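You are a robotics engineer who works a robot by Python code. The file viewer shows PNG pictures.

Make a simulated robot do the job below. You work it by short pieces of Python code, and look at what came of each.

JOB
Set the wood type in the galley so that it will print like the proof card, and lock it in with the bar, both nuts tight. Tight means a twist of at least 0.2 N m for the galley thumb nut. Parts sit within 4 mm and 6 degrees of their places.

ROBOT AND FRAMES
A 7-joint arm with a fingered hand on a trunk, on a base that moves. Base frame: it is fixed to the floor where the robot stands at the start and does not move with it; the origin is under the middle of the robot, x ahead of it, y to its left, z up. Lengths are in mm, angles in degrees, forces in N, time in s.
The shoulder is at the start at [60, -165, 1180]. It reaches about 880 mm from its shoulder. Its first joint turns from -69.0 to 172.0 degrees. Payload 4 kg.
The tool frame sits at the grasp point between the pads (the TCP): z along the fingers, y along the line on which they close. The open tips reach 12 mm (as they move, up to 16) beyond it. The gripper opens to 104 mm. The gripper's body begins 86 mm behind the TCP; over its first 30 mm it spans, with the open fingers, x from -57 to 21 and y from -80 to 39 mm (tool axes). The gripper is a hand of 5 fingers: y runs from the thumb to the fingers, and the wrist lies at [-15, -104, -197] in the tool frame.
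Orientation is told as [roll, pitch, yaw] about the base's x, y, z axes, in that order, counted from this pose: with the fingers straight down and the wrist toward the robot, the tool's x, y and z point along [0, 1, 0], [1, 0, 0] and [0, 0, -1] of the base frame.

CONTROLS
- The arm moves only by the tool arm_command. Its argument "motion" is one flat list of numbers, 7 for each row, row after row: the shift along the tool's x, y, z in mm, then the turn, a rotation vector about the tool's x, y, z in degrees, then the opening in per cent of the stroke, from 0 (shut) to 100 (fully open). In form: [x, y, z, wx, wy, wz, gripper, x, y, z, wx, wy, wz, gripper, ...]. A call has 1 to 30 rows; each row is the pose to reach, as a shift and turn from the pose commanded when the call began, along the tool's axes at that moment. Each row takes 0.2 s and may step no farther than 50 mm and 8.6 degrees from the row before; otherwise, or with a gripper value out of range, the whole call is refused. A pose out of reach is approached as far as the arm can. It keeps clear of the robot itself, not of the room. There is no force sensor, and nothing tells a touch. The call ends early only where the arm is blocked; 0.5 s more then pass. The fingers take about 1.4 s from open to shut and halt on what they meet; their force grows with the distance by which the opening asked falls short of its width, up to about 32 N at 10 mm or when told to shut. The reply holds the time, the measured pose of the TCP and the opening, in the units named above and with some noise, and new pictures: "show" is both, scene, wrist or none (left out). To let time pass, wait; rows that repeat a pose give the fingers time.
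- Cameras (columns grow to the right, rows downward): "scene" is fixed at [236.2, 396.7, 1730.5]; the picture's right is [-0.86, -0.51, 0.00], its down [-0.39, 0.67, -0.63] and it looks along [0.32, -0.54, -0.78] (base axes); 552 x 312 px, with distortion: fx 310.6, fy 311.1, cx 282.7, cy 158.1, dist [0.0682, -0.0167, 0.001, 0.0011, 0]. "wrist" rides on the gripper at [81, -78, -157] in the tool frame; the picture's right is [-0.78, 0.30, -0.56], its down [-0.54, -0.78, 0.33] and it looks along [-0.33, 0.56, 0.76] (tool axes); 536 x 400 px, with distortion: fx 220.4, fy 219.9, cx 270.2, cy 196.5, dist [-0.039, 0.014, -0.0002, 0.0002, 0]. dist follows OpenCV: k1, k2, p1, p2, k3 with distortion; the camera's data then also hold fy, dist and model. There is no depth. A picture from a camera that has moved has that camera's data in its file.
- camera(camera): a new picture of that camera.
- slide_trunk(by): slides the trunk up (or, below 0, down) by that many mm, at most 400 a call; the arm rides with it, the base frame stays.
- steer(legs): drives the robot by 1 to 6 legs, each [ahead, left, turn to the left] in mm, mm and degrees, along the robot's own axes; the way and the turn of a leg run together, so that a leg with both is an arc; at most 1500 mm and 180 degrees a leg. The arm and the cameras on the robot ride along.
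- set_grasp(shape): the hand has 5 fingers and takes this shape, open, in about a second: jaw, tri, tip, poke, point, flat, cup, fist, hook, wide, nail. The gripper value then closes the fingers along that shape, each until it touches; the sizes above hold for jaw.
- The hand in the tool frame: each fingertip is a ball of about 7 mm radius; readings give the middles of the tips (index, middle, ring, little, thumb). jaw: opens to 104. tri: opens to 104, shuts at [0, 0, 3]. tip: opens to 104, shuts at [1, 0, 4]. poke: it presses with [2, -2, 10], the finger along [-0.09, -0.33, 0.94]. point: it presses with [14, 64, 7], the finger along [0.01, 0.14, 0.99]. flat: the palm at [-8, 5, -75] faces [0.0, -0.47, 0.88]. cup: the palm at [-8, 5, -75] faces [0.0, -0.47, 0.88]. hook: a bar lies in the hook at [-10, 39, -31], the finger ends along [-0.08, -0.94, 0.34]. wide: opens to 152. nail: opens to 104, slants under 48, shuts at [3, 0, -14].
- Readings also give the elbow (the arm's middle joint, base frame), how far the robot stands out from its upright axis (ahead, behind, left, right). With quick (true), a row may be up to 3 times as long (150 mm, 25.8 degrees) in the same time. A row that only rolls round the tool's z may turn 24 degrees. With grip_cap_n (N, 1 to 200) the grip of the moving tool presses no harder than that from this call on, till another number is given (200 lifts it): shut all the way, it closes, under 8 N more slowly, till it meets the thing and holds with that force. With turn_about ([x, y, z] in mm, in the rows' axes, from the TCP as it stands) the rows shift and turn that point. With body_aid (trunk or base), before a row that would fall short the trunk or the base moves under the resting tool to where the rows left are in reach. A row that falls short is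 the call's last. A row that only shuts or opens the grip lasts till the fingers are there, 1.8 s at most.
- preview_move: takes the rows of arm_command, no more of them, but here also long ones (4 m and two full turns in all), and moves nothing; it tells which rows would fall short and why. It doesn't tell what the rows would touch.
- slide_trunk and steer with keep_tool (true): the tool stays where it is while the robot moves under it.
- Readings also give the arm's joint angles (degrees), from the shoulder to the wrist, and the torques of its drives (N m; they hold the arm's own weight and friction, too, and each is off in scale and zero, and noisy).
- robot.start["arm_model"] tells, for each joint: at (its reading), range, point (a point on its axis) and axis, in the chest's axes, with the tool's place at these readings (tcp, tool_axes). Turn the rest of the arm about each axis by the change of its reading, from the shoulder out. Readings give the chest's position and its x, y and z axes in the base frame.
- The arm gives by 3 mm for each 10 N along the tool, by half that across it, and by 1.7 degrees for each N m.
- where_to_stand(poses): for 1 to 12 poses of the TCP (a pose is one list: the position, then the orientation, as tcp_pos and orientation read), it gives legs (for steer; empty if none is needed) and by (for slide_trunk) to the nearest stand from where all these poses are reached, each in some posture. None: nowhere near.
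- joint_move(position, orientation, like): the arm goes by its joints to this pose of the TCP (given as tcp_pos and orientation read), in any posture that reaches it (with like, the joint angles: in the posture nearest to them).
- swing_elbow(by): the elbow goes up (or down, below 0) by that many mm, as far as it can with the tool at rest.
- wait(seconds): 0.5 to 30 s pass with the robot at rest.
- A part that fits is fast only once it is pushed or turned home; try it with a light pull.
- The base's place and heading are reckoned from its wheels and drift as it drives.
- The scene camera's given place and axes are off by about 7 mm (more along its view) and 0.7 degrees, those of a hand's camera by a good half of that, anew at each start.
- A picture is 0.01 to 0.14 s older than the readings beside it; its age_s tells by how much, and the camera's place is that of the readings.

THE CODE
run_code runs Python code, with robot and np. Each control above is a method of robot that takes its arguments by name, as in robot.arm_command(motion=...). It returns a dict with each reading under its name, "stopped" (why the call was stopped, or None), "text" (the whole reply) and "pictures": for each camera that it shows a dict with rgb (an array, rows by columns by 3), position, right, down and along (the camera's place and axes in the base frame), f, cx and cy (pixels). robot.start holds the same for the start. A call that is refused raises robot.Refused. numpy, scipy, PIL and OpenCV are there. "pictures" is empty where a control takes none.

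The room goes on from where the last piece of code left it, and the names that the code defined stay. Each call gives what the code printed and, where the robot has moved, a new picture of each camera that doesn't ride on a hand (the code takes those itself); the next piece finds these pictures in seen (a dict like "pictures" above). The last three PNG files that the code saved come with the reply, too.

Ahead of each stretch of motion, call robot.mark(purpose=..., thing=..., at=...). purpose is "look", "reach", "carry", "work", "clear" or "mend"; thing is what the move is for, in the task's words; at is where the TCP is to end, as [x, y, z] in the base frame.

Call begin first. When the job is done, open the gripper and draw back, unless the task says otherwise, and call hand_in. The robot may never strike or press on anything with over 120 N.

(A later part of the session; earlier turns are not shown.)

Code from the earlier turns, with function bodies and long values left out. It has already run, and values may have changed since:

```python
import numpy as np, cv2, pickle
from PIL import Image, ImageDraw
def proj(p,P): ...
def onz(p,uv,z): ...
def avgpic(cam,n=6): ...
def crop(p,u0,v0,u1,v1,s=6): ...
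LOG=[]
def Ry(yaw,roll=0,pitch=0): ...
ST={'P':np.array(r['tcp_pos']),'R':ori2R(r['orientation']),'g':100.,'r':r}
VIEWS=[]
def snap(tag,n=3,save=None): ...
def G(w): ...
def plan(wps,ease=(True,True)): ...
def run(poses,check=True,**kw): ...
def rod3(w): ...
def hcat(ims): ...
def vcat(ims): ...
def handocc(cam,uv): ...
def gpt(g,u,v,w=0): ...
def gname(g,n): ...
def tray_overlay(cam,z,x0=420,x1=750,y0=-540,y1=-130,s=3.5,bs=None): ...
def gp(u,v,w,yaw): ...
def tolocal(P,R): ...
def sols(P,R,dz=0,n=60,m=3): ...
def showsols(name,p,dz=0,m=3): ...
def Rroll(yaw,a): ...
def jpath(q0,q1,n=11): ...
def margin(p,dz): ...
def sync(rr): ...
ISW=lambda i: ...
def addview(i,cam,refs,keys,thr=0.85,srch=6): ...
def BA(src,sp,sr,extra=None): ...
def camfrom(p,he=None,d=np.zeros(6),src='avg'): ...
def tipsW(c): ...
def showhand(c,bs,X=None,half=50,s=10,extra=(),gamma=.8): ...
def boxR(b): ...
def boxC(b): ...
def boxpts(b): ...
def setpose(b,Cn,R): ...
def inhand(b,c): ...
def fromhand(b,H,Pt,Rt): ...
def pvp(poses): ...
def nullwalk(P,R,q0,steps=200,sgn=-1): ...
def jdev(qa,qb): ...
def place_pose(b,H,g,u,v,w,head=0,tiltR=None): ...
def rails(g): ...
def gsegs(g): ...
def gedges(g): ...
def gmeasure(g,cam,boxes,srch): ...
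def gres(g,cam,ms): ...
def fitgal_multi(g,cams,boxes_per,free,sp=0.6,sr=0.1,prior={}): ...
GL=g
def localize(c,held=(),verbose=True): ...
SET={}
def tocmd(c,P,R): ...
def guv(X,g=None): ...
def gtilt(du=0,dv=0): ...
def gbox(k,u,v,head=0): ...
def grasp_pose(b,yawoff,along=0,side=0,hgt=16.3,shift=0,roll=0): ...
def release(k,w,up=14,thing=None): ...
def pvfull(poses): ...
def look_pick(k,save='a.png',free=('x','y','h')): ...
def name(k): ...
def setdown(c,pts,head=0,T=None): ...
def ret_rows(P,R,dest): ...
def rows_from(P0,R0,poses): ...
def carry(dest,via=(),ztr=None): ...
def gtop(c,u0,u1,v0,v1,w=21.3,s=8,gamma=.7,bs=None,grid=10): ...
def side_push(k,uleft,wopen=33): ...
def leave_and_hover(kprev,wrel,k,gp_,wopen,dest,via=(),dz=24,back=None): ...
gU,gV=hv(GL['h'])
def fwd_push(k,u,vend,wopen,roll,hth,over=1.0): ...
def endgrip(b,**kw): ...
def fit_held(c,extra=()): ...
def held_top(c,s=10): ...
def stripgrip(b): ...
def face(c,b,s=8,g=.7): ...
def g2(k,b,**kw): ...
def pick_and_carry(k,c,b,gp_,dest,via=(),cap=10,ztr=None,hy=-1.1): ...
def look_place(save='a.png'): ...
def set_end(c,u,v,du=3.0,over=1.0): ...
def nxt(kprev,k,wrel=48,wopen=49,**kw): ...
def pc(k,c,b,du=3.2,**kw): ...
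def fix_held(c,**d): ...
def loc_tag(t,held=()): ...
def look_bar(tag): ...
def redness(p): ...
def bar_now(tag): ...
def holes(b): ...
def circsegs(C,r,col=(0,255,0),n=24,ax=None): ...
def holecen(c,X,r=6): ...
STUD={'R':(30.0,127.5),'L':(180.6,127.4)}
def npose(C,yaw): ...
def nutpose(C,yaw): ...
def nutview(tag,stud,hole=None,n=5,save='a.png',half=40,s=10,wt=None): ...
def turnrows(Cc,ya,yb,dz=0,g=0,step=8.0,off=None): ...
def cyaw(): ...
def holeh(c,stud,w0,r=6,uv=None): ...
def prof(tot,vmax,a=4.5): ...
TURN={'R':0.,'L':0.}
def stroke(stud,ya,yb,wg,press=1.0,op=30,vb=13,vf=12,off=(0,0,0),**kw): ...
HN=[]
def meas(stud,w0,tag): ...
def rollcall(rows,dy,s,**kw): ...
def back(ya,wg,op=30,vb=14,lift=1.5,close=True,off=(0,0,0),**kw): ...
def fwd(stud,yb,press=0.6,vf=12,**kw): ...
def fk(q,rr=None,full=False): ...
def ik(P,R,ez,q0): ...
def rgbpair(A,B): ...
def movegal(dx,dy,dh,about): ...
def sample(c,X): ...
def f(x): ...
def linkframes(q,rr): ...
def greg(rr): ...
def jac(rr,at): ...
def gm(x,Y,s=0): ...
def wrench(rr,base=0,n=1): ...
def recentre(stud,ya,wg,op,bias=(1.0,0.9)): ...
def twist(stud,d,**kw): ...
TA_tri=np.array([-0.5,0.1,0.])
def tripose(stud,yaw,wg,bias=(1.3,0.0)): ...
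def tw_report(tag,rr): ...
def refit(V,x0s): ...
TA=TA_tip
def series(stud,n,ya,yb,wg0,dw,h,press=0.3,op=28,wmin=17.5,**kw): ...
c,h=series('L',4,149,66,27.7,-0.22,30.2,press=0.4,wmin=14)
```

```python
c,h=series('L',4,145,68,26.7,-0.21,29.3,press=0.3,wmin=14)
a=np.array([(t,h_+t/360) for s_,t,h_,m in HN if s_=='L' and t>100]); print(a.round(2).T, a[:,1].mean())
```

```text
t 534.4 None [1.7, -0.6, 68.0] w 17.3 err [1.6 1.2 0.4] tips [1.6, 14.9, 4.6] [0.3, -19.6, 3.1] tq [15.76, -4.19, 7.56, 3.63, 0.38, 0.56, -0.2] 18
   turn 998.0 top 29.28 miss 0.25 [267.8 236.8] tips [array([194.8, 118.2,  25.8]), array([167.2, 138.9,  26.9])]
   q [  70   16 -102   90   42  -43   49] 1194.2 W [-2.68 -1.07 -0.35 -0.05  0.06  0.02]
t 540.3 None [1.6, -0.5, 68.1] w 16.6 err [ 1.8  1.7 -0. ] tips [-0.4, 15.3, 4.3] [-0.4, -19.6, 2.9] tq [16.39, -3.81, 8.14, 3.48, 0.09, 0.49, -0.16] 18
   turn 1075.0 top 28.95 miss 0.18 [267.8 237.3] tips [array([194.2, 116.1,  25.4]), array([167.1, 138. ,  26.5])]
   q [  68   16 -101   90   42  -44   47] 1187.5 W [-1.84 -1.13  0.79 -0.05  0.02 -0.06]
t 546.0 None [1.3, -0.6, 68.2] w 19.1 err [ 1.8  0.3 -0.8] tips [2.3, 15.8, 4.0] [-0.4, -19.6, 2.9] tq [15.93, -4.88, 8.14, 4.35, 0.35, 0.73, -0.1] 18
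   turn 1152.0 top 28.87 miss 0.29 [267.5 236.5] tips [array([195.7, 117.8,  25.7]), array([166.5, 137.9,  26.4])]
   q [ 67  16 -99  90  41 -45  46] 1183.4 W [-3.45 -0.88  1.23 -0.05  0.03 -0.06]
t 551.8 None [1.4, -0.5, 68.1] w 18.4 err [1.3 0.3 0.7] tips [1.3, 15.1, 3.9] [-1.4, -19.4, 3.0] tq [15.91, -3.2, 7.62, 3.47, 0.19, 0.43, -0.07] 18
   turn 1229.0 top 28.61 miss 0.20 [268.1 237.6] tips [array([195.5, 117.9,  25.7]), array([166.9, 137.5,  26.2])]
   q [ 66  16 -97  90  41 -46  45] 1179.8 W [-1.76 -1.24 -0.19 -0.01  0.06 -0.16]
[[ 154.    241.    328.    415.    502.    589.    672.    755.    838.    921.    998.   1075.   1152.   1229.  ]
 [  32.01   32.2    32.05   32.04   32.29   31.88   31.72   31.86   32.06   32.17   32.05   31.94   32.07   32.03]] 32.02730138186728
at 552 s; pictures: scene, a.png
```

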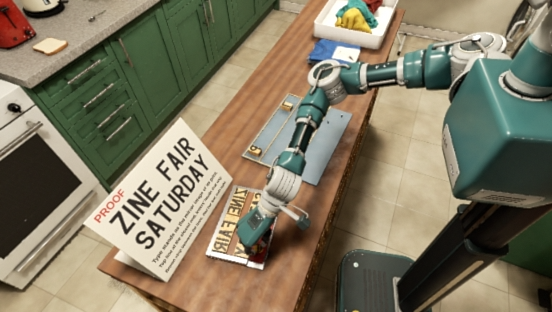

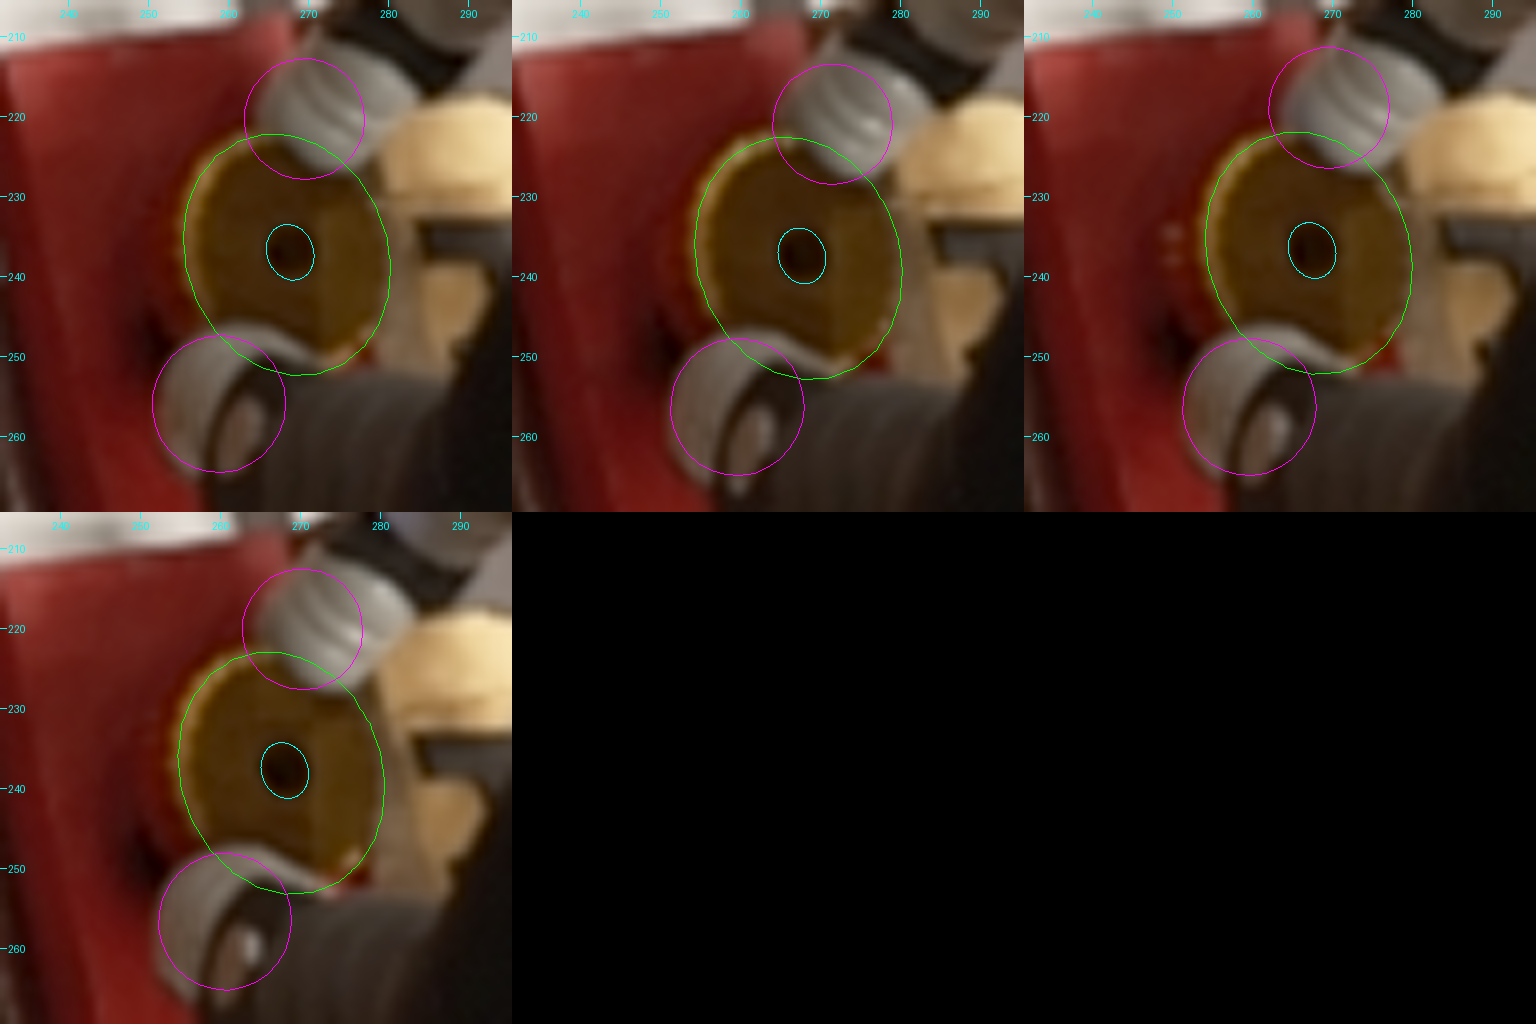

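```python
c,h=series('L',2,143,70,25.8,-0.2,28.4,press=0.3,wmin=14)
```

```text
t 557.6 None [1.6, -0.6, 69.9] w 17.5 err [0.4 1.1 0.7] tips [1.3, 14.4, 3.6] [-1.4, -19.4, 3.0] tq [16.21, -3.35, 7.73, 3.8, 0.18, 0.2, -0.16] 18
   turn 1302.0 top 28.50 miss 0.22 [268.3 237.6] tips [array([195.3, 119. ,  25.8]), array([166.7, 137.3,  26. ])]
   q [ 68  16 -99  90  43 -44  44] 1185.7 W [-2.4  -3.38  1.67 -0.05 -0.   -0.11]
t 563.4 None [1.5, -0.5, 70.0] w 20.7 err [ 0.8  1.1 -0.2] tips [0.0, 14.5, 4.3] [-1.4, -19.4, 3.0] tq [16.18, -3.56, 7.96, 3.47, 0.03, 0.61, -0.12] 18
   turn 1375.0 top 28.73 miss 0.49 [268.4 236.6] tips [array([194.1, 117.7,  24.5]), array([166.2, 137. ,  25.4])]
   q [  69   16 -101   89   43  -42   45] 1190.5 W [-1.8  -0.33 -0.16 -0.01  0.02 -0.09]
at 563 s; pictures: scene, a.png
```

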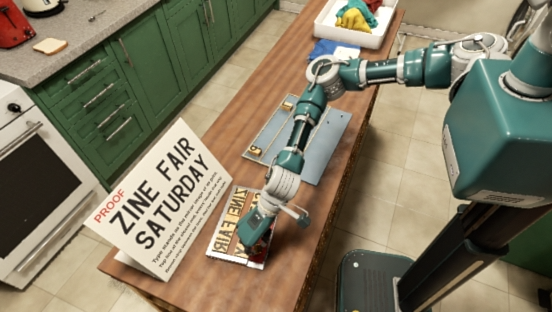

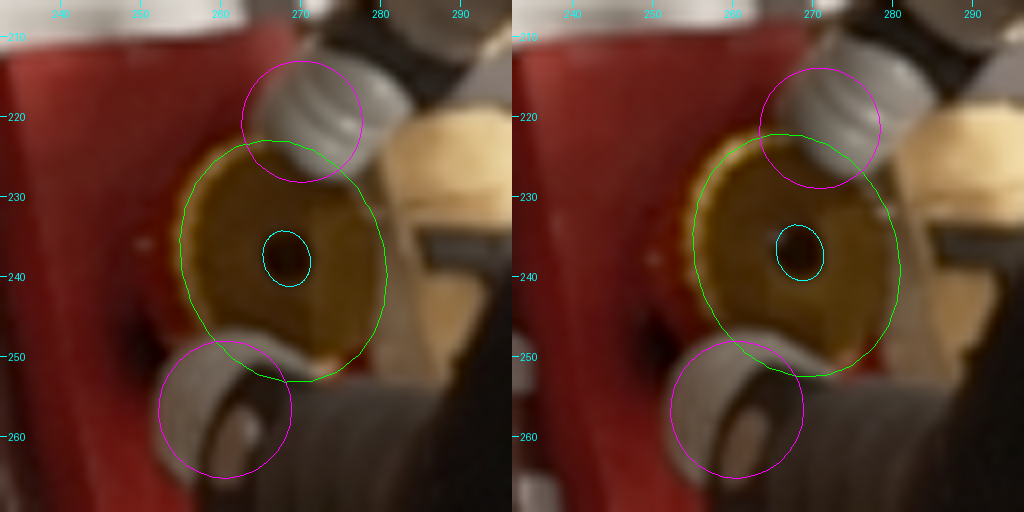

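```python
y=cyaw(); Cc=ST['P']+ST['R']@TA; print(guv(Cc).round(2))
robot.mark(purpose='reach',thing='galley thumb nut',at=[float(v) for v in tripose('L',136,22.8)[0]])
ps=[(ST['P'],ST['R'],G(28))]
for a in prof(116-y,8.2,a=4.2):
    t=a/(116-y); Q=rod3([0,0,a]); ps.append((Cc+Q@(ST['P']-Cc)+np.array([0,0,17*t]),Q@ST['R'],G(28+22*t*t)))
rr=run(ps)
rr=robot.set_grasp(shape='tri'); ST['r']=rr; LOG.append(rr); ST['g']=100; TA=TA_tri
P1,R1=tripose('L',136,37,bias=(0.8,0.4)); P2,R2=tripose('L',136,23.3,bias=(0.8,0.4))
ps=plan([(P1,R1,G(35),14,3),(P2,R2,G(33),7,0)]); print(len(ps),[(round(p[2]),round(guv(p[0])[2]-3.5)) for p in ps])
rr=run(ps); print(rr['joint angles'],rr['fingertips'],wrench(rr)[0].round(2))
V=snap('L_tri',n=6); c=localize(camfrom(V)); h=holeh(c,'L',27.8); print(h,'centre',guv(c['Pt']+c['Rt']@TA).round(2),[guv(c['Pt']+c['Rt']@c['tips'][i]).round(1) for i in (0,1,4)])
print('nut in tool',(c['Rt'].T@(onz(c,h[2][None],GL['z']+27.8)[0]-c['Pt'])).round(2))
hcat([showhand(c,[SET['bar']],X=gpt(GL,*STUD['L'],22),half=45,s=9,gamma=.7,extra=circsegs(gpt(GL,*STUD['L'],h[0]),13)+circsegs(gpt(GL,*STUD['L'],h[0]),3,(0,255,255))),showhand(c,[],X=gpt(GL,*STUD['L'],22),half=45,s=9,gamma=.6)]).save('a.png')
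```

```text
[180.48 127.95  28.79]
t 565.8 tcp [471.1, 134.0, 915.8] [1.7, -0.5, 116.1] w 49.5 err [-0.2  1.   0.5] rows 8
11 [(93, 42), (85, 41), (77, 40), (69, 40), (61, 39), (54, 38), (47, 38), (41, 37), (35, 35), (33, 30), (32, 23)]
t 569.6 tcp [471.1, 131.9, 896.0] [0.0, -1.4, 135.9] w 32.3 err [-0.3  0.9 -0.3] rows 11
[67.2, 7.7, -92.8, 60.5, 111.1, -58.0, -74.3] [[9.1, 21.0, 3.1], [-9.2, 20.8, 3.2], [-25.1, -7.1, -56.9], [-35.8, -7.6, -62.4], [-0.4, -21.4, 1.8]] [-1.05  0.88  0.02 -0.   -0.01 -0.05]
loc [20] [-0.44  0.33 -0.64  0.    0.06 -0.13] dTCP [-0.34  0.35 -0.63]
(np.float64(27.405213762545475), np.float64(0.1427289657673154), array([270.44549327, 235.97260964])) centre [181.04 128.49  25.88] [array([194.8, 147. ,  23.4]), array([203.4, 130.8,  23.2]), array([162.2, 118.3,  23.5])]
nut in tool [-0.97 -1.23 -1.95]
at 570 s; pictures: scene, a.png
```

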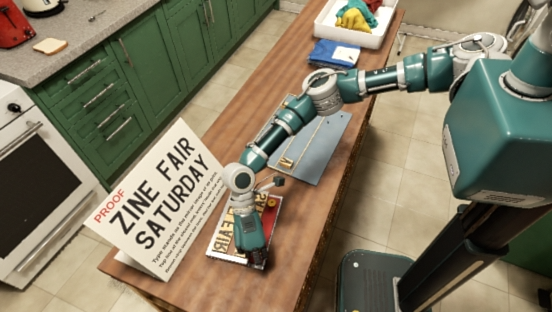

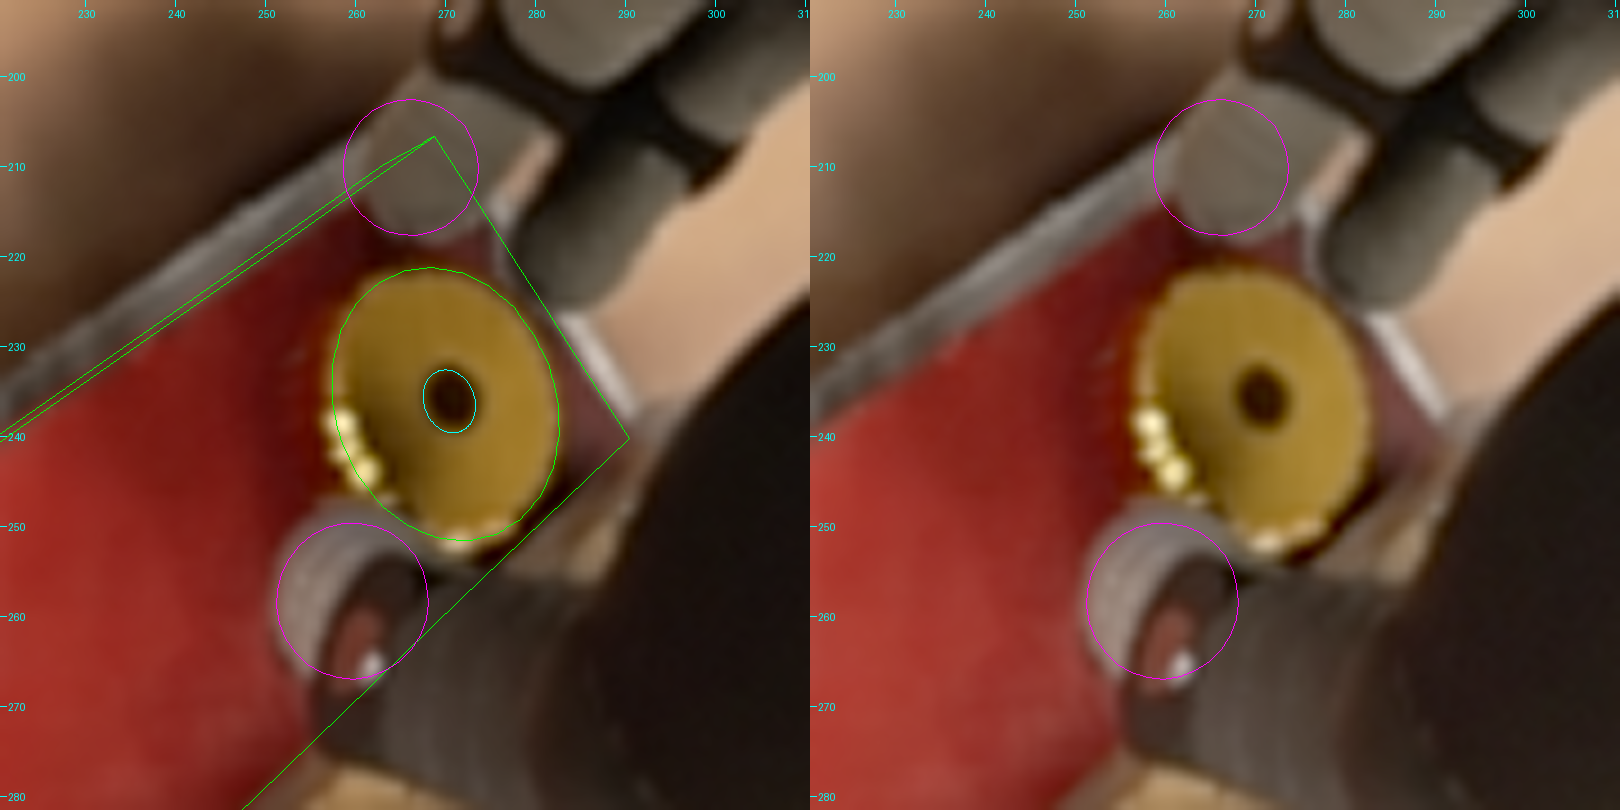

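```python
P1=ST['P']+ST['R']@np.array([-0.4,-1.0,0])
robot.mark(purpose='work',thing='galley thumb nut',at=[float(v) for v in P1])
rr=run([(P1,ST['R'],G(29)),(P1,ST['R'],0)],grip_cap_n=16)
def twist(stud,d,**kw):
    n=max(1,int(np.ceil(d/7))); Cc=ST['P']+ST['R']@TA; ps=turnrows(Cc,cyaw(),cyaw()-d,step=d/n+1e-6)
    m=rows_from(ST['P'],ST['R'],ps); rr=robot.arm_command(motion=m,**kw); ST['P'],ST['R'],ST['g']=ps[-1]; ST['r']=rr; LOG.append(rr); TURN[stud]+=d
    if rr['stopped']: print(rr['text']); raise RuntimeError('stopped')
    return rr
ims=[]; w,I=tw_report('lt0',rr); ims.append(I)
for k in range(2):
    rr=twist('L',19.5); w,I=tw_report('lt',rr); ims.append(I)
    if w[5]<-0.2 or np.hypot(w[0],w[1])>5.5 or rr['fingertips'][4][0]<-3: break
hcat(ims).save('a.png'); print(TURN)
```

```text
t 571.1 tcp [472.6, 131.6, 896.5] [0.1, -1.6, 135.8] w 19.5 err [0.2 1.  0.2] rows 2
lt0 yaw 136.0 meas 135.8 w 19.5 F [ 0.4 -1.8 -0.1] M [ 0.   -0.05 -0.08] t7 -0.17 tips [9.4, 14.8, 3.2] [-9.4, 14.9, 3.0] [-0.3, -17.9, 3.1] err [0.2 1.  0.2]
lt yaw 116.5 meas 116.6 w 18.3 F [ 2.2 -1.4  2.2] M [0.02 0.03 0.07] t7 -0.35 tips [8.3, 14.5, 4.4] [-9.4, 14.9, 3.0] [-0.3, -18.1, 2.2] err [0.3 0.6 0.3]
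lt yaw 97.0 meas 96.9 w 17.8 F [ 1.  -2.8  4.4] M [ 0.03 -0.04 -0.01] t7 -0.26 tips [9.3, 14.9, 3.9] [-9.4, 14.9, 3.0] [1.6, -18.3, 1.8] err [0.7 0.7 0.5]
{'R': np.float64(1736.9759161991005), 'L': np.float64(1414.0)}
at 574 s; pictures: scene, a.png
```

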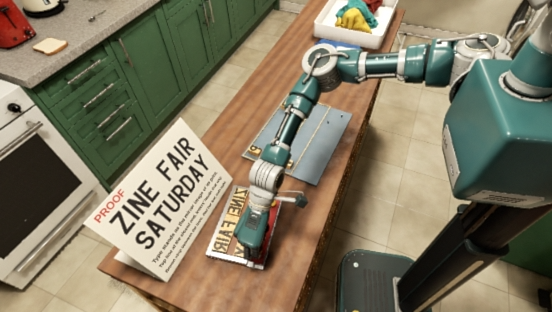

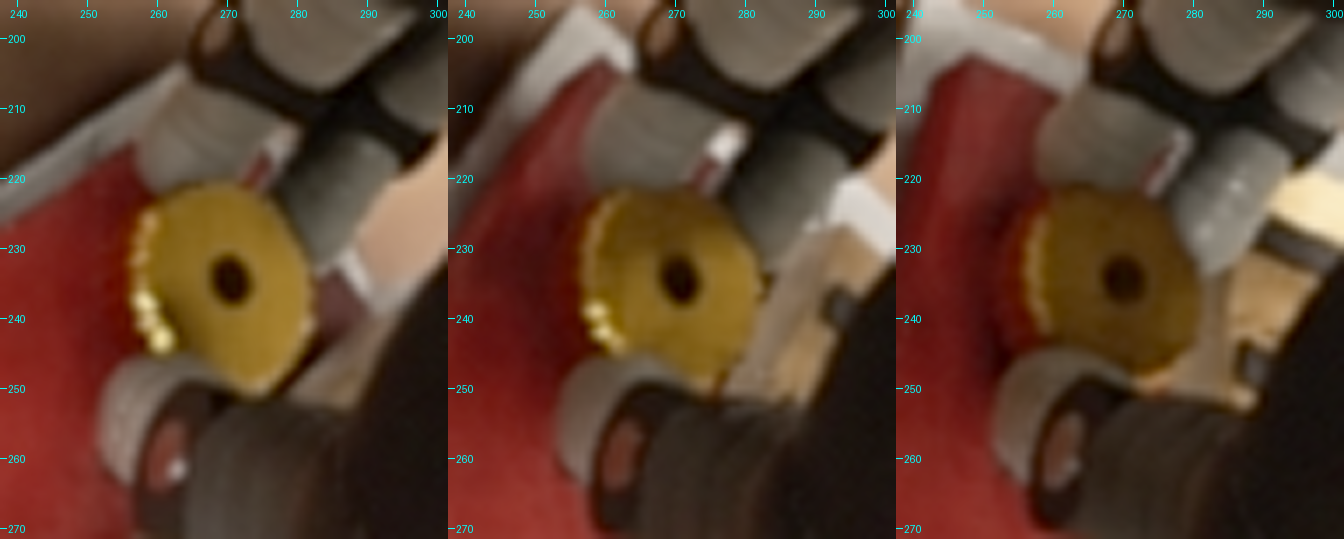

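```python
def tristroke(ya,wg,op=29,**kw):
    y=cyaw(); Cc=ST['P']+ST['R']@TA; dz=wg-(guv(Cc)[2]-3.5); ps=[(ST['P'],ST['R'],G(op))]
    for a in prof(ya-y,8.2,a=4.2):
        Q=rod3([0,0,a]); ps.append((Cc+Q@(ST['P']-Cc)+np.array([0,0,dz*a/(ya-y)]),Q@ST['R'],G(op)))
    ps.append((ps[-1][0],ps[-1][1],0))
    return run(ps,**kw)
ims=[]; hit=False
for s_ in range(4):
    tristroke(136,23.3)
    for k in range(2):
        rr=twist('L',19.5); w,I=tw_report('lt %d'%TURN['L'],rr); ims.append(I)
        if w[5]<-0.15 or np.hypot(w[0],w[1])>5.5 or rr['fingertips'][4][0]<-2.8 or rr['fingertips'][1][0]<-12: hit=True; break
    if hit: break
vcat([hcat(ims[i:i+4]) for i in range(0,len(ims),4)]).save('a.png'); print(TURN,hit,ST['r']['joint angles'])
```

```text
t 577.7 tcp [472.8, 131.5, 896.9] [0.2, -1.5, 135.7] w 20.4 err [0.4 0.9 0.6] rows 8
lt 1433 yaw 116.5 meas 116.5 w 19.1 F [-0.4 -0.3  1.8] M [0.04 0.03 0.07] t7 -0.27 tips [9.4, 15.3, 3.5] [-9.0, 15.7, 4.0] [1.0, -18.0, 1.8] err [0.3 0.5 0.9]
lt 1453 yaw 97.0 meas 97.2 w 19.7 F [0.9 0.  1.9] M [-0.01  0.03  0.14] t7 -0.36 tips [8.4, 17.2, 3.9] [-9.0, 15.7, 4.0] [1.0, -18.0, 1.8] err [0.5 0.2 0.8]
t 583.8 tcp [473.9, 131.8, 896.2] [0.1, -1.3, 135.9] w 21.2 err [ 1.5  1.2 -0.1] rows 8
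lt 1472 yaw 116.5 meas 116.4 w 19.5 F [-0.4  2.   2.5] M [-0.01 -0.04 -0.1 ] t7 -0.14 tips [8.7, 16.8, 3.1] [-9.5, 15.7, 2.9] [0.7, -17.0, 1.9] err [1.8 1.2 0.3]
lt 1492 yaw 97.0 meas 97.2 w 19.5 F [ 0.3  3.  -0.1] M [-0.01 -0.03 -0.12] t7 -0.14 tips [8.7, 16.8, 3.1] [-10.2, 15.3, 3.7] [0.7, -17.0, 1.9] err [ 1.6  1.  -0. ]
t 592.3 tcp [474.1, 131.8, 896.6] [0.1, -1.7, 135.8] w 21.0 err [1.7 1.2 0.3] rows 8
lt 1511 yaw 116.5 meas 116.7 w 17.9 F [ 0.5  2.7 -1.1] M [-0.01  0.    0.02] t7 -0.3 tips [9.2, 15.3, 4.2] [-9.7, 16.0, 4.0] [0.1, -16.3, 2.9] err [1.3 0.9 0.4]
lt 1531 yaw 97.0 meas 97.0 w 17.9 F [1.2 2.9 0.1] M [ 0.02  0.01 -0.01] t7 -0.26 tips [9.2, 15.3, 4.2] [-8.9, 14.4, 2.5] [0.1, -16.3, 2.9] err [ 0.4 -0.4 -0.2]
t 598.6 tcp [473.0, 131.0, 896.4] [-0.1, -1.6, 135.8] w 19.4 err [0.6 0.4 0.1] rows 8
lt 1550 yaw 116.5 meas 116.6 w 18.4 F [1.6 1.5 2. ] M [ 0.   -0.03 -0.02] t7 -0.29 tips [9.3, 15.2, 3.6] [-7.7, 16.7, 3.0] [-0.7, -16.8, 2.3] err [-0.  -0.5  0.4]
lt 1570 yaw 97.0 meas 97.2 w 18.2 F [2.2 1.  3.1] M [-0.   -0.04 -0.11] t7 -0.2 tips [9.3, 15.2, 3.6] [-8.7, 16.3, 3.1] [-1.6, -16.6, 2.1] err [-0.2 -0.7  0.4]
{'R': np.float64(1736.9759161991005), 'L': np.float64(1570.0)} False [81.4, 12.5, -118.3, 81.7, 90.0, -20.7, -6.4]
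at 601 s; pictures: scene, a.png
```

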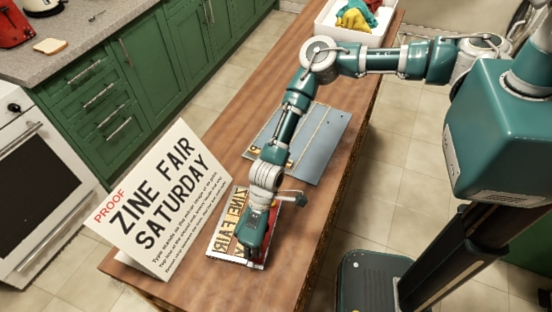

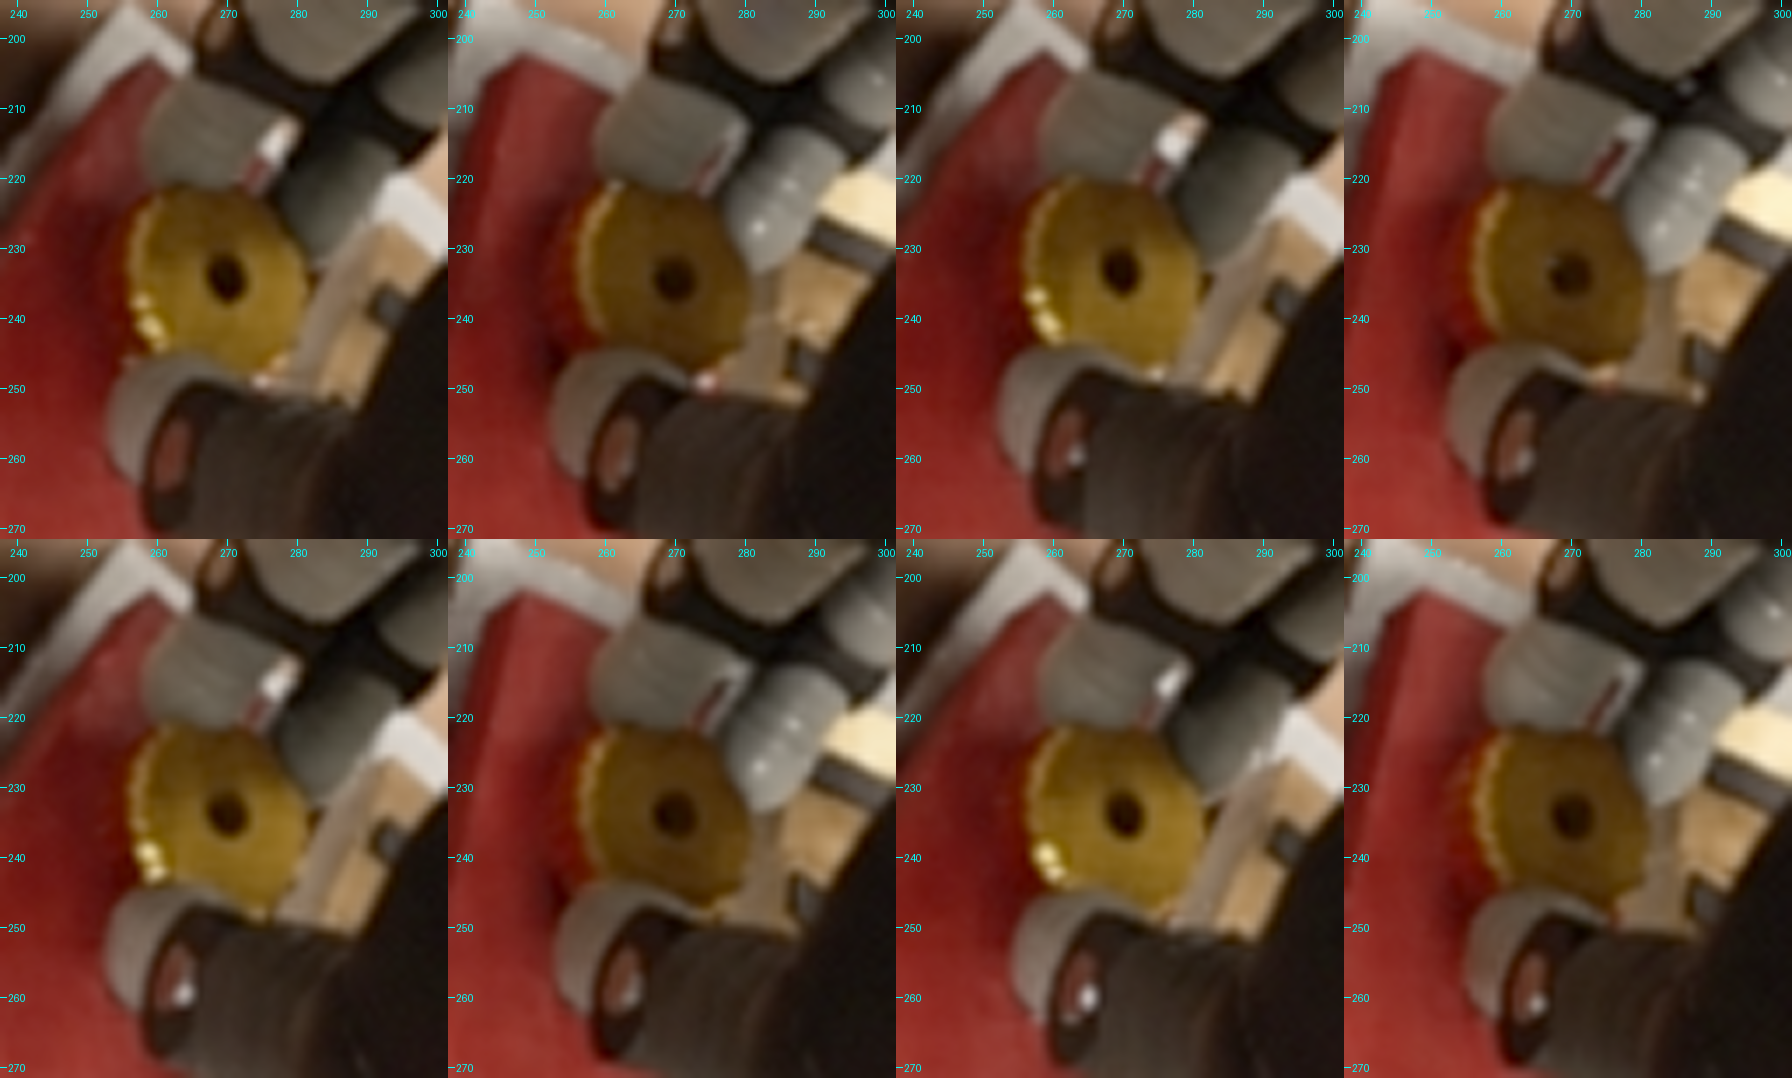

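```python
rr=tristroke(136,23.0,grip_cap_n=28); print(rr['joint angles'],rr['elbow'])
ims=[]; w,I=tw_report('lT0',rr); ims.append(I)
for k in range(3):
    rr=twist('L',8); w,I=tw_report('lT %d'%TURN['L'],rr); ims.append(I)
    if w[5]<-0.42 or np.hypot(w[0],w[1])>6.5 or rr['fingertips'][1][0]<-13: break
hcat(ims).save('a.png')
```

```text
t 604.9 tcp [474.1, 130.7, 896.9] [0.2, -1.5, 136.0] w 16.4 err [1.7 0.1 0.9] rows 8
[70.3, 7.5, -98.1, 60.5, 116.8, -55.7, -75.8] [478.3, -228.0, 1197.2]
lT0 yaw 136.0 meas 136.0 w 16.4 F [-0.4  0.6  0.4] M [-0.01  0.05  0.12] t7 -0.31 tips [9.9, 15.0, 4.2] [-10.5, 15.2, 3.5] [-0.5, -15.9, 1.8] err [1.7 0.1 0.9]
lT 1578 yaw 128.0 meas 128.3 w 14.8 F [0.4 3.  1.6] M [ 0.01  0.03 -0.08] t7 -0.22 tips [8.2, 14.8, 4.1] [-7.5, 15.9, 3.2] [-2.1, -15.6, 3.6] err [ 0.2 -0.2  0.6]
lT 1586 yaw 120.0 meas 120.3 w 14.9 F [3.3 3.5 1.3] M [-0.04 -0.06 -0.24] t7 -0.2 tips [7.6, 14.1, 3.8] [-9.1, 16.2, 3.2] [-4.4, -15.9, 2.3] err [-0.8 -0.1 -0.3]
lT 1594 yaw 112.0 meas 112.5 w 14.8 F [2.2 3.  0.9] M [ 0.04 -0.03 -0.12] t7 -0.26 tips [7.6, 14.1, 3.8] [-9.1, 16.2, 3.2] [-4.4, -15.9, 2.3] err [-0.9  0.2 -0.3]
at 607 s; pictures: scene, a.png
```

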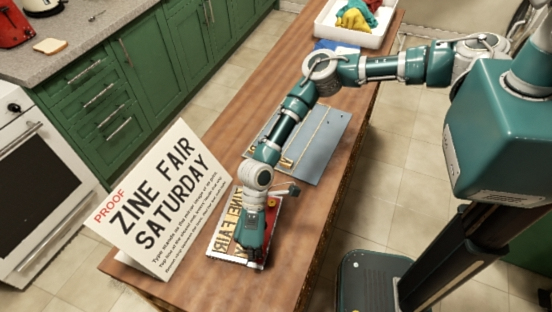

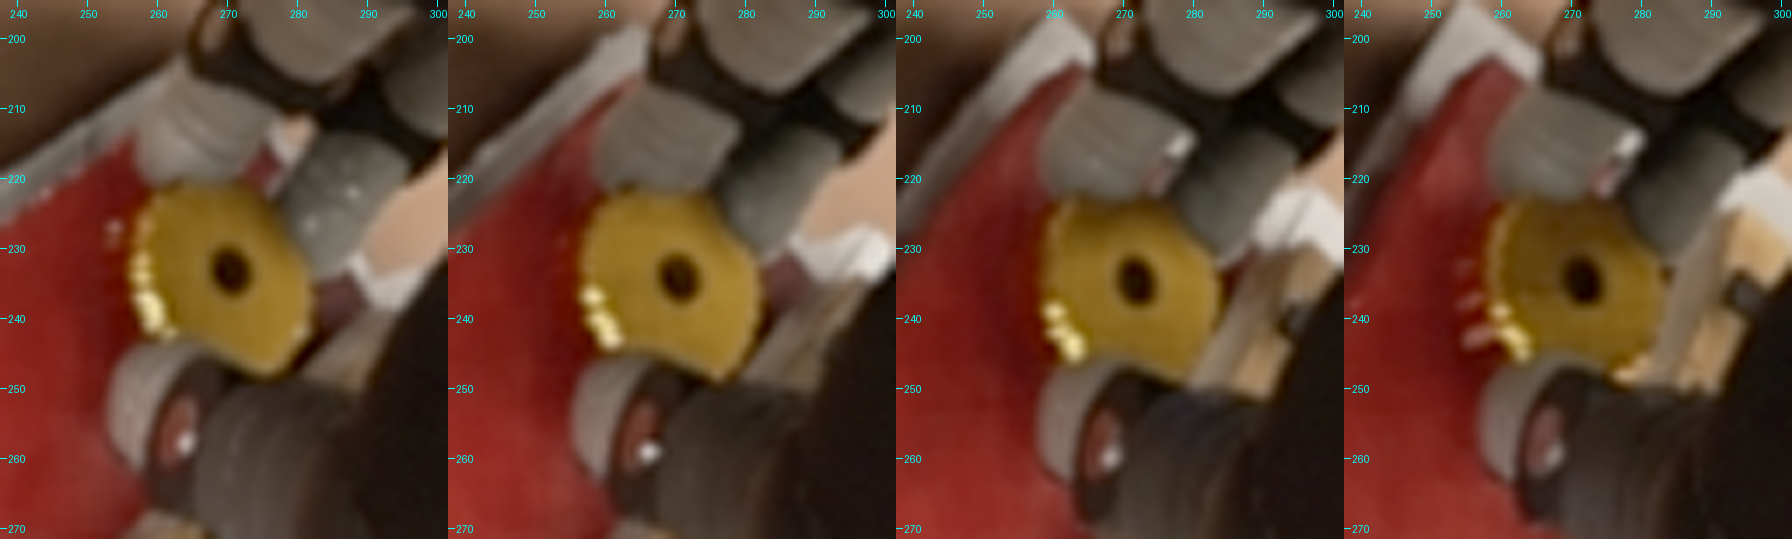

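```python
ims=ims[-1:]
for k in range(2):
    rr=twist('L',7); w,I=tw_report('lT %d'%TURN['L'],rr); ims.append(I); print(rr['joint torques'],rr['joint angles'])
    if w[5]<-0.40 or np.hypot(w[0],w[1])>6.5 or rr['fingertips'][1][0]<-13: break
hcat(ims).save('a.png')
```

```text
lT 1601 yaw 105.0 meas 105.4 w 14.7 F [2.2 3.  1.3] M [ 0.01 -0.06 -0.31] t7 -0.09 tips [7.6, 14.1, 3.8] [-9.1, 16.2, 3.2] [-4.4, -15.9, 2.3] err [-1.2  0.2 -0.3]
[21.56, -2.83, 9.06, 0.81, 0.13, 1.73, -0.09] [77.4, 13.2, -112.0, 78.0, 102.1, -27.3, -29.1]
lT 1608 yaw 98.0 meas 99.0 w 14.7 F [2.5 1.1 2.6] M [-0.05  0.01 -0.33] t7 -0.04 tips [7.6, 14.1, 3.8] [-9.1, 16.2, 3.2] [-4.4, -15.9, 2.3] err [-0.5 -0.4 -0.4]
[20.5, -1.52, 9.56, -0.19, 0.1, 1.22, -0.04] [81.3, 12.7, -117.6, 81.8, 91.8, -21.3, -9.8]
at 608 s; pictures: scene, a.png
```

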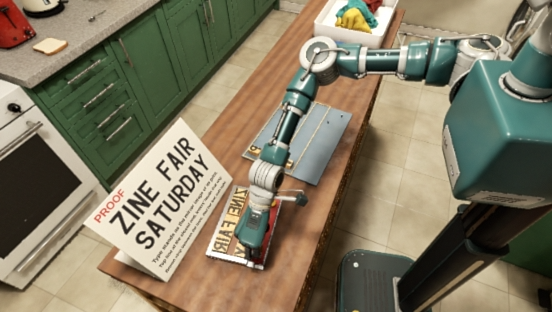

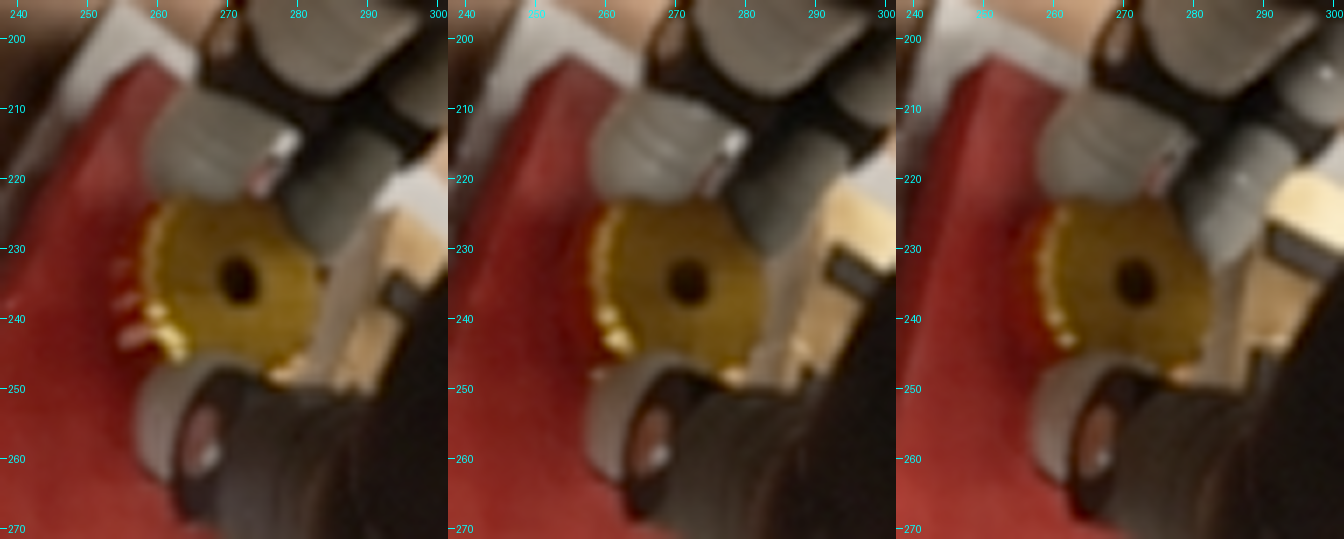

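```python
ims=ims[-1:]
for d_ in (6,5):
    rr=twist('L',d_); w,I=tw_report('lT %d'%TURN['L'],rr); ims.append(I); print(rr['joint torques'],rr['joint angles'])
    if w[5]<-0.42 or np.hypot(w[0],w[1])>6.5 or rr['fingertips'][1][0]<-11.5 or rr['fingertips'][0][0]>12: break
hcat(ims).save('a.png')
c=localize(camfrom(VIEWS[-1])); print(holeh(c,'L',27.3),[guv(c['Pt']+c['Rt']@c['tips'][i]).round(1) for i in (0,1,4)])
```

```text
lT 1614 yaw 92.0 meas 93.1 w 14.7 F [2.  1.7 2.3] M [-0.03 -0.04 -0.52] t7 0.13 tips [7.6, 14.1, 3.8] [-9.1, 16.2, 3.2] [-4.1, -17.6, 2.5] err [-0.6 -0.3 -0.5]
[20.61, -1.93, 9.51, 0.2, -0.14, 1.17, 0.13] [80.8, 13.0, -117.5, 83.6, 77.2, -21.4, 8.5]
loc [12] [-0.39  1.11 -0.43  0.08  0.15 -0.02] dTCP [-0.75  1.31 -0.49]
(np.float64(27.81745971454361), np.float64(0.15435676750848404), array([271.82434257, 235.27377455])) [array([196.4, 132.9,  22.5]), array([194.3, 116.2,  23. ]), array([162.8, 129.3,  22.7])]
at 609 s; pictures: scene, a.png
```

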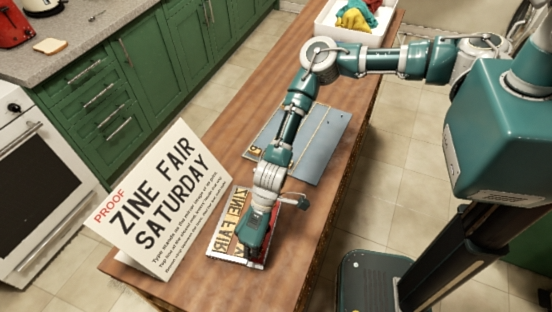

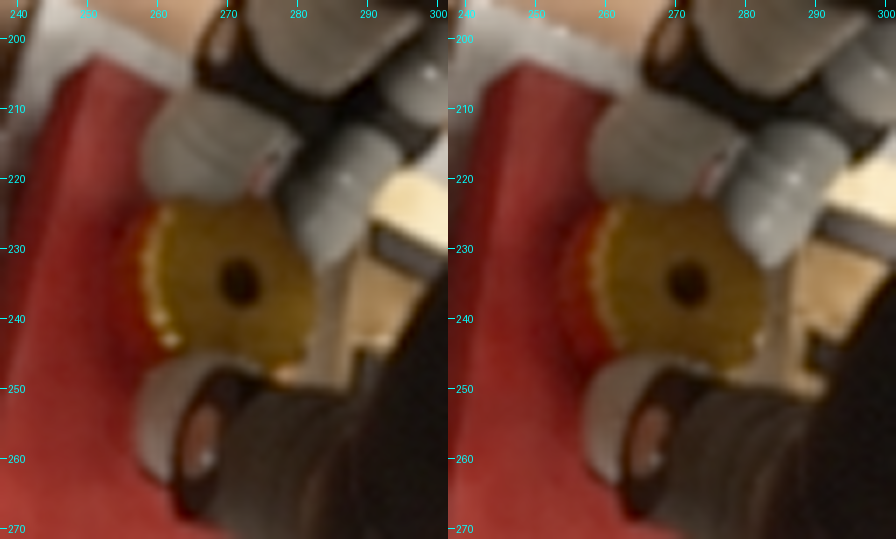

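```python
cc=camfrom(VIEWS[-1]); 
def camat(P,R):
    q=dict(cc); Q=R@cc['Rt'].T
    q['position']=P+Q@(cc['position']-cc['Pt'])
    for k in ('right','down','along'): q[k]=Q@cc[k]
    q['Pt'],q['Rt']=P,R; return q
pts=np.array([gpt(GL,u,v,20) for u in np.linspace(0,210,8) for v in np.linspace(0,145,6)])
out=[]
for yw in (60,92,120,150):
  for dx in (-140,-100,-60,0):
    for dy in (-250,-200,-150,-100,-50,0,50):
      for z in (960,1000,1040):
        P=np.array([ST['P'][0]+dx,ST['P'][1]+dy,z]); q=camat(P,Ry(yw)); uv=proj(q,pts)
        ok=(uv[:,0]>5)&(uv[:,0]<530)&(uv[:,1]>5)&(uv[:,1]<395)&((pts-q['position'])@q['along']>50); ok[ok]&=~handocc(q,uv[ok])
        out.append((round(ok.mean(),2),yw,dx,dy,z,round(np.linalg.norm(pts-q['position'],axis=1).mean())))
out.sort(key=lambda a:(-a[0],a[5])); 
for o in out[:25]: print(o)
```

```text
(np.float64(0.96), 60, 0, -250, 1040, 426)
(np.float64(0.94), 60, 0, -250, 1000, 398)
(np.float64(0.9), 60, 0, -250, 960, 373)
(np.float64(0.88), 150, 0, -50, 1040, 335)
(np.float64(0.88), 60, 0, -200, 1040, 403)
(np.float64(0.85), 150, 0, 0, 1040, 324)
(np.float64(0.83), 60, 0, -200, 1000, 373)
(np.float64(0.81), 92, 0, -50, 1040, 358)
(np.float64(0.81), 60, 0, 0, 1040, 365)
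(np.float64(0.81), 60, 0, -150, 1040, 384)
(np.float64(0.81), 60, -60, -250, 1040, 455)
(np.float64(0.79), 150, 0, -50, 1000, 299)
(np.float64(0.79), 120, 0, -50, 1040, 348)
(np.float64(0.79), 60, 0, 50, 1040, 372)
(np.float64(0.79), 150, -100, -250, 1040, 460)
(np.float64(0.77), 150, 0, 0, 1000, 287)
(np.float64(0.77), 60, 0, -200, 960, 346)
(np.float64(0.77), 92, 0, 0, 1040, 351)
(np.float64(0.77), 150, 0, -100, 1040, 353)
(np.float64(0.77), 60, -60, -250, 960, 405)
(np.float64(0.77), 60, -60, -250, 1000, 429)
(np.float64(0.75), 150, 0, -100, 1000, 319)
(np.float64(0.75), 120, 0, 0, 1040, 337)
(np.float64(0.75), 60, 0, -100, 1040, 372)
(np.float64(0.75), 92, 0, -100, 1040, 372)
at 609 s; pictures: none, as the robot has not moved
```

```python
P0=ST['P'].copy(); R0=ST['R']; Pf=np.array([P0[0]-10,P0[1]-250,1030.])
robot.mark(purpose='clear',thing='galley thumb nut',at=[float(v) for v in Pf])
keep=dict(ST); ST['g']=G(30)
ps=plan([(P0+[0,0,22],R0,G(31),14,4),(P0+[0,-10,75],R0,G(60),35,30),(Pf,Ry(60),100,45,0)]); ST['g']=keep['g']
ps=[(P0,R0,G(30))]+ps; print(len(ps),[(round(p[0][2]),round(p[2])) for p in ps])
rr=run(ps); print(rr['joint angles'])
V=snap('final',n=8); c0=camfrom(V); c=localize(c0)
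Image.fromarray(V['rgb'].astype(np.uint8)).resize((1340,1000),Image.LANCZOS).save('a.png')
gtop(c,-15,225,-10,160,s=6,bs=[b for k,b in SET.items() if b['H']>20]).save('b.png')
sc=avgpic('scene',8); crop(sc,195,175,290,280,10).save('c.png')
```

```text
11 [(896, 29), (908, 29), (924, 33), (955, 49), (978, 63), (988, 70), (998, 77), (1008, 85), (1019, 92), (1027, 98), (1030, 100)]
t 612.5 tcp [462.3, -118.6, 1031.1] [0.2, 0.1, 60.1] w 102.0 err [0.1 0.5 1.1] rows 11
[92.4, 60.7, -112.3, 136.4, 45.9, -49.3, 53.7]
loc [49] [-0.27 -0.5   0.58  0.01 -0.07 -0.06] dTCP [-0.05 -0.58  0.72]
at 612 s; pictures: scene, a.png, b.png, c.png
```

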